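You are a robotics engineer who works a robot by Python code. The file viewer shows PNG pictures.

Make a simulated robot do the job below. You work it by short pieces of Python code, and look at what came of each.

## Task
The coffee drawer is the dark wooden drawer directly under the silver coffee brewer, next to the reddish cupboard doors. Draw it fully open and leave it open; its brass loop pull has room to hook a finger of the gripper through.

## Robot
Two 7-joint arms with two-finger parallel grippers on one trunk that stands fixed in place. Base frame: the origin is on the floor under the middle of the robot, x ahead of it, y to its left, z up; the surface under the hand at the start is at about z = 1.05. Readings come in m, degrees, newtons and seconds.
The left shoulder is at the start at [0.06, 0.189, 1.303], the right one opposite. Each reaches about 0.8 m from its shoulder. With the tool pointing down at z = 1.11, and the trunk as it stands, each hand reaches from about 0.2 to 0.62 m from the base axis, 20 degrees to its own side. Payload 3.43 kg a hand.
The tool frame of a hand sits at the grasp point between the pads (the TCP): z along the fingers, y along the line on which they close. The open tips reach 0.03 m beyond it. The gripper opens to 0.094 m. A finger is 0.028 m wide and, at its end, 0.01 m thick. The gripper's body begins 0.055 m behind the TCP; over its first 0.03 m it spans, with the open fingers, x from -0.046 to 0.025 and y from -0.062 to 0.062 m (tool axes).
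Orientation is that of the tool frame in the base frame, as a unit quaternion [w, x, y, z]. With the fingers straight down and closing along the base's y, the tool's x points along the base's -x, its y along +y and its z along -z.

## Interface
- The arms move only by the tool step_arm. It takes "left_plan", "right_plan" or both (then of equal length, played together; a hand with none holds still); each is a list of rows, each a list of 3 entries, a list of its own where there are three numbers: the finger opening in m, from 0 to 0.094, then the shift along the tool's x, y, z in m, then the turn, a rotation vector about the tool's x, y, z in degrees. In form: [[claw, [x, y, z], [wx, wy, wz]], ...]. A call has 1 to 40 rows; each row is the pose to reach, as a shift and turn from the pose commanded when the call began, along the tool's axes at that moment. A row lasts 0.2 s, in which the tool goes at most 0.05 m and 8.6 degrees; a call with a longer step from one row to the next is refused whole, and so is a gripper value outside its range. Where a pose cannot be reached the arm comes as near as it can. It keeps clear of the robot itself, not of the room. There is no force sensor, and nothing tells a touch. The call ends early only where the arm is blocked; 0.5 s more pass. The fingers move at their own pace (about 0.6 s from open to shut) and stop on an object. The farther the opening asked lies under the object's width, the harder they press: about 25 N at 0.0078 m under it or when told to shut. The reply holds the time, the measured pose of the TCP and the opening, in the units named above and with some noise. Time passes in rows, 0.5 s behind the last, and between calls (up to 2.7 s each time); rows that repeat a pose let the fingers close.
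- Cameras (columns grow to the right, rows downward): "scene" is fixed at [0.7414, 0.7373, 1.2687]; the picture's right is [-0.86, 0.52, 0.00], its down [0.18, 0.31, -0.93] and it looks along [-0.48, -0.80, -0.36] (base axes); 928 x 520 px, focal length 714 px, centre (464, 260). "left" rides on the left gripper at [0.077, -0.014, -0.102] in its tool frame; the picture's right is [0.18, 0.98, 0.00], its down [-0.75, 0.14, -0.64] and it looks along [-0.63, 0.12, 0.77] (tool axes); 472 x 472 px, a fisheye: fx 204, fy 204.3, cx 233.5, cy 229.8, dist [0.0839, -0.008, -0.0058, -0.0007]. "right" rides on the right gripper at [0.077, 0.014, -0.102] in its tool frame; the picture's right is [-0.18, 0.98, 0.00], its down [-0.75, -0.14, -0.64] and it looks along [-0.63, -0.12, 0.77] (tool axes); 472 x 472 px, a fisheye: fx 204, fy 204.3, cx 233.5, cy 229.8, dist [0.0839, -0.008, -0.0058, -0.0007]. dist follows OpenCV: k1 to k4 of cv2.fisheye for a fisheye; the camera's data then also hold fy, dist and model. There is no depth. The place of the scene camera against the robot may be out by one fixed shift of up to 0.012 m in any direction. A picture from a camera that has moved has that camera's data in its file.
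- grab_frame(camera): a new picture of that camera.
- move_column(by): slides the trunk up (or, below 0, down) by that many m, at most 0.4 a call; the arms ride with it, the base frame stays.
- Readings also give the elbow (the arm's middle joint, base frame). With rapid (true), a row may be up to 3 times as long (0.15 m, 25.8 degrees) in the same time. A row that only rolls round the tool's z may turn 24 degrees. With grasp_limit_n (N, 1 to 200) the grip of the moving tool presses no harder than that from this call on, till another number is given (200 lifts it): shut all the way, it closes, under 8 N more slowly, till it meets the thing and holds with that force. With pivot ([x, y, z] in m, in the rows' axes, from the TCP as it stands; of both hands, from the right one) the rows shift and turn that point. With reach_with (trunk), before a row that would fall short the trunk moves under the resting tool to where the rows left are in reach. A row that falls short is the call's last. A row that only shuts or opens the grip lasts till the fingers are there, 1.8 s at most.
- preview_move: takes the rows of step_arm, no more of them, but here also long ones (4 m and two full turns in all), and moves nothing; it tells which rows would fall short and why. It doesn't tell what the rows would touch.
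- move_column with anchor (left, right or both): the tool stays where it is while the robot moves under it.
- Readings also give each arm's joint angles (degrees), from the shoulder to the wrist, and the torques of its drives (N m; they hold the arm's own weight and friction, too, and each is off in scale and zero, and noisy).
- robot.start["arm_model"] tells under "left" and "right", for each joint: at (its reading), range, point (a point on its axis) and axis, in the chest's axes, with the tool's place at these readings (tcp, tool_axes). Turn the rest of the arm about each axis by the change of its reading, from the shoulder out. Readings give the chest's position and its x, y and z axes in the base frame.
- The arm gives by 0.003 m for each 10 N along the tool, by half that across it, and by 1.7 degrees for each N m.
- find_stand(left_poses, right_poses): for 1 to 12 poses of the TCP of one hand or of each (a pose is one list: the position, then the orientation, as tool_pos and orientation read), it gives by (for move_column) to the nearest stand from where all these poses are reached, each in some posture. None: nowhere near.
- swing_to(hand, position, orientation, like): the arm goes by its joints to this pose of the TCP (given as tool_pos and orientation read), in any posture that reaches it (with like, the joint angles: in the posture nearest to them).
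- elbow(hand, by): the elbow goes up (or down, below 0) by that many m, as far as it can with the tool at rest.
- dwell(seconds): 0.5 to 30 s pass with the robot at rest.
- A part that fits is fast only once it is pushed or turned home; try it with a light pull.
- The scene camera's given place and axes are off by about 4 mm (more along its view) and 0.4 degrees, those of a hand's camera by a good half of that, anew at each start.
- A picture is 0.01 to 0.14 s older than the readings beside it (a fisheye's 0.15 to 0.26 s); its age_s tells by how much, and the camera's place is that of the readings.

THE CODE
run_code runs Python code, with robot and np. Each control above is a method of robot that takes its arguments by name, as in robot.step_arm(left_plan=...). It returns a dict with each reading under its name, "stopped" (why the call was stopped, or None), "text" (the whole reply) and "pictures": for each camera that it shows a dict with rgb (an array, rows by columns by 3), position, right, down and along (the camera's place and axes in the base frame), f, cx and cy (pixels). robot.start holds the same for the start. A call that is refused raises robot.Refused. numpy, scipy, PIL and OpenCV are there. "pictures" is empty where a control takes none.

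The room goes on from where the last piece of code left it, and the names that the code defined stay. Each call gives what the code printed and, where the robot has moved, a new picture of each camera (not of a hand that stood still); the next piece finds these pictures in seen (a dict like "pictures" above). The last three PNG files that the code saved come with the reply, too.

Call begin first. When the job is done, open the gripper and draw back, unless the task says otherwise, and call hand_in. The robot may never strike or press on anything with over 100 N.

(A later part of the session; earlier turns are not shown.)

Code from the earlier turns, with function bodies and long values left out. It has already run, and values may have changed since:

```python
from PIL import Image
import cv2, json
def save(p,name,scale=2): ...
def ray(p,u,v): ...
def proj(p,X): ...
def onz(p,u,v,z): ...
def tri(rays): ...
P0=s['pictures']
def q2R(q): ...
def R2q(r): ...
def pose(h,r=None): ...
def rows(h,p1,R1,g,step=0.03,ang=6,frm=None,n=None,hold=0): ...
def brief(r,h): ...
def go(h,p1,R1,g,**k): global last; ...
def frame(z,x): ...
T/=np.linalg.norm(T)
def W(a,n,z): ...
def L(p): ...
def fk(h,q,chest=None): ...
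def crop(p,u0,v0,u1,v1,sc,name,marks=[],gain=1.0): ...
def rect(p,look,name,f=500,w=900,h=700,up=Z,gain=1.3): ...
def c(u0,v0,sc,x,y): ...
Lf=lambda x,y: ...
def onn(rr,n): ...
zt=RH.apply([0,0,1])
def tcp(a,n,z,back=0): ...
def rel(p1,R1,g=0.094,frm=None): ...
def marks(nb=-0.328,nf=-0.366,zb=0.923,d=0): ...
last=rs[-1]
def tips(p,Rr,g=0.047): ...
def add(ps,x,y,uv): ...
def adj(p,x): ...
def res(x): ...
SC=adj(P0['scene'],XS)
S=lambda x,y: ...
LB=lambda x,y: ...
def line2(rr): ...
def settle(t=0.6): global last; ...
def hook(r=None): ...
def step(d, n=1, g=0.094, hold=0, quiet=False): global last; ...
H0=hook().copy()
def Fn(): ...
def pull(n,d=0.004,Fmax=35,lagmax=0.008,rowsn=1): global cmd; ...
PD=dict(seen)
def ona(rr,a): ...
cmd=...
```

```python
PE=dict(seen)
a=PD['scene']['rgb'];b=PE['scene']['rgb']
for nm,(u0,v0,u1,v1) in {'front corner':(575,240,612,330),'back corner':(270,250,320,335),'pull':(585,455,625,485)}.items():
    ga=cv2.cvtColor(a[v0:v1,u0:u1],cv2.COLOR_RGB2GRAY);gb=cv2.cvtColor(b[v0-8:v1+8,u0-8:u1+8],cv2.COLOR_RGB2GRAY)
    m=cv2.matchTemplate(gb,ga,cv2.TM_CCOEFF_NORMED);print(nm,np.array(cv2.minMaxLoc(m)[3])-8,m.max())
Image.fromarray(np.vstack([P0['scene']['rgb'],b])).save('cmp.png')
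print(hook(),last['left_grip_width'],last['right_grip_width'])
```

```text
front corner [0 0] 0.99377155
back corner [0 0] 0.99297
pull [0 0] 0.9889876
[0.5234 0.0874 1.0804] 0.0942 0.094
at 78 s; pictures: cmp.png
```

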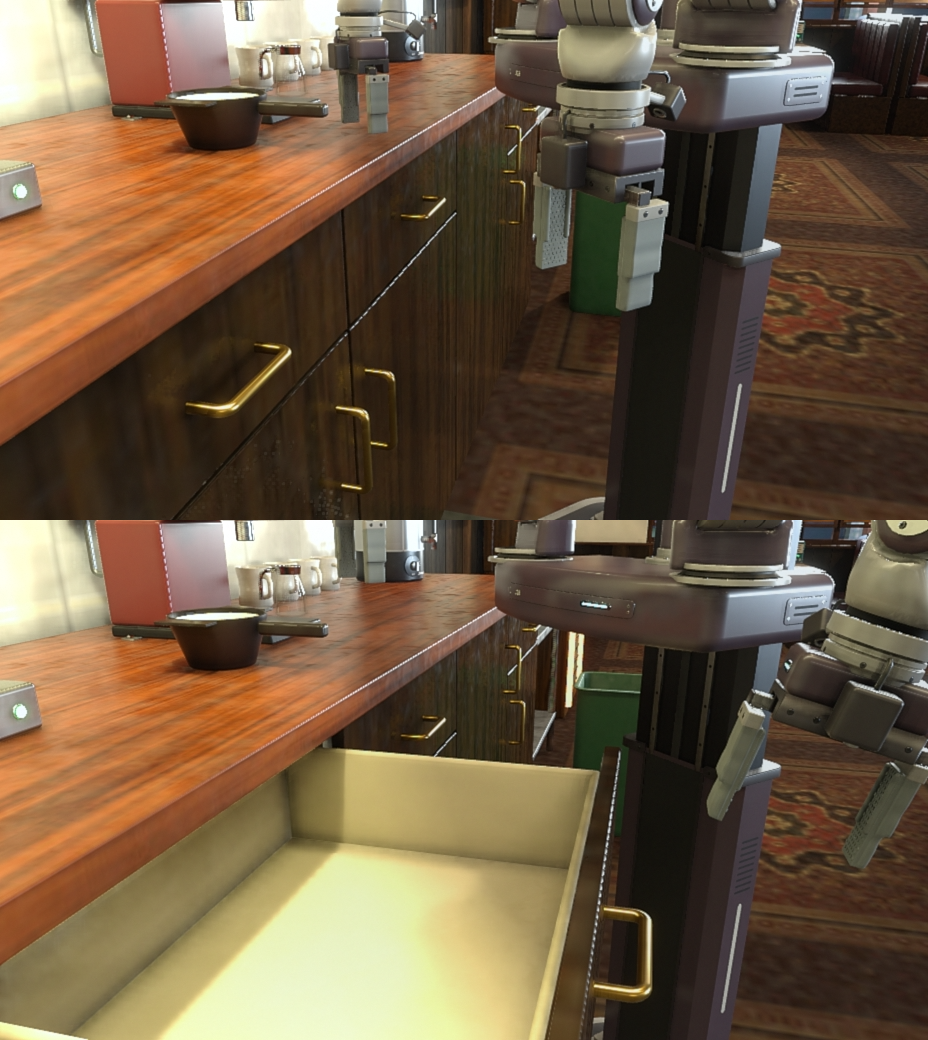

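Request:
hand_in()

```text
Handed in.
```

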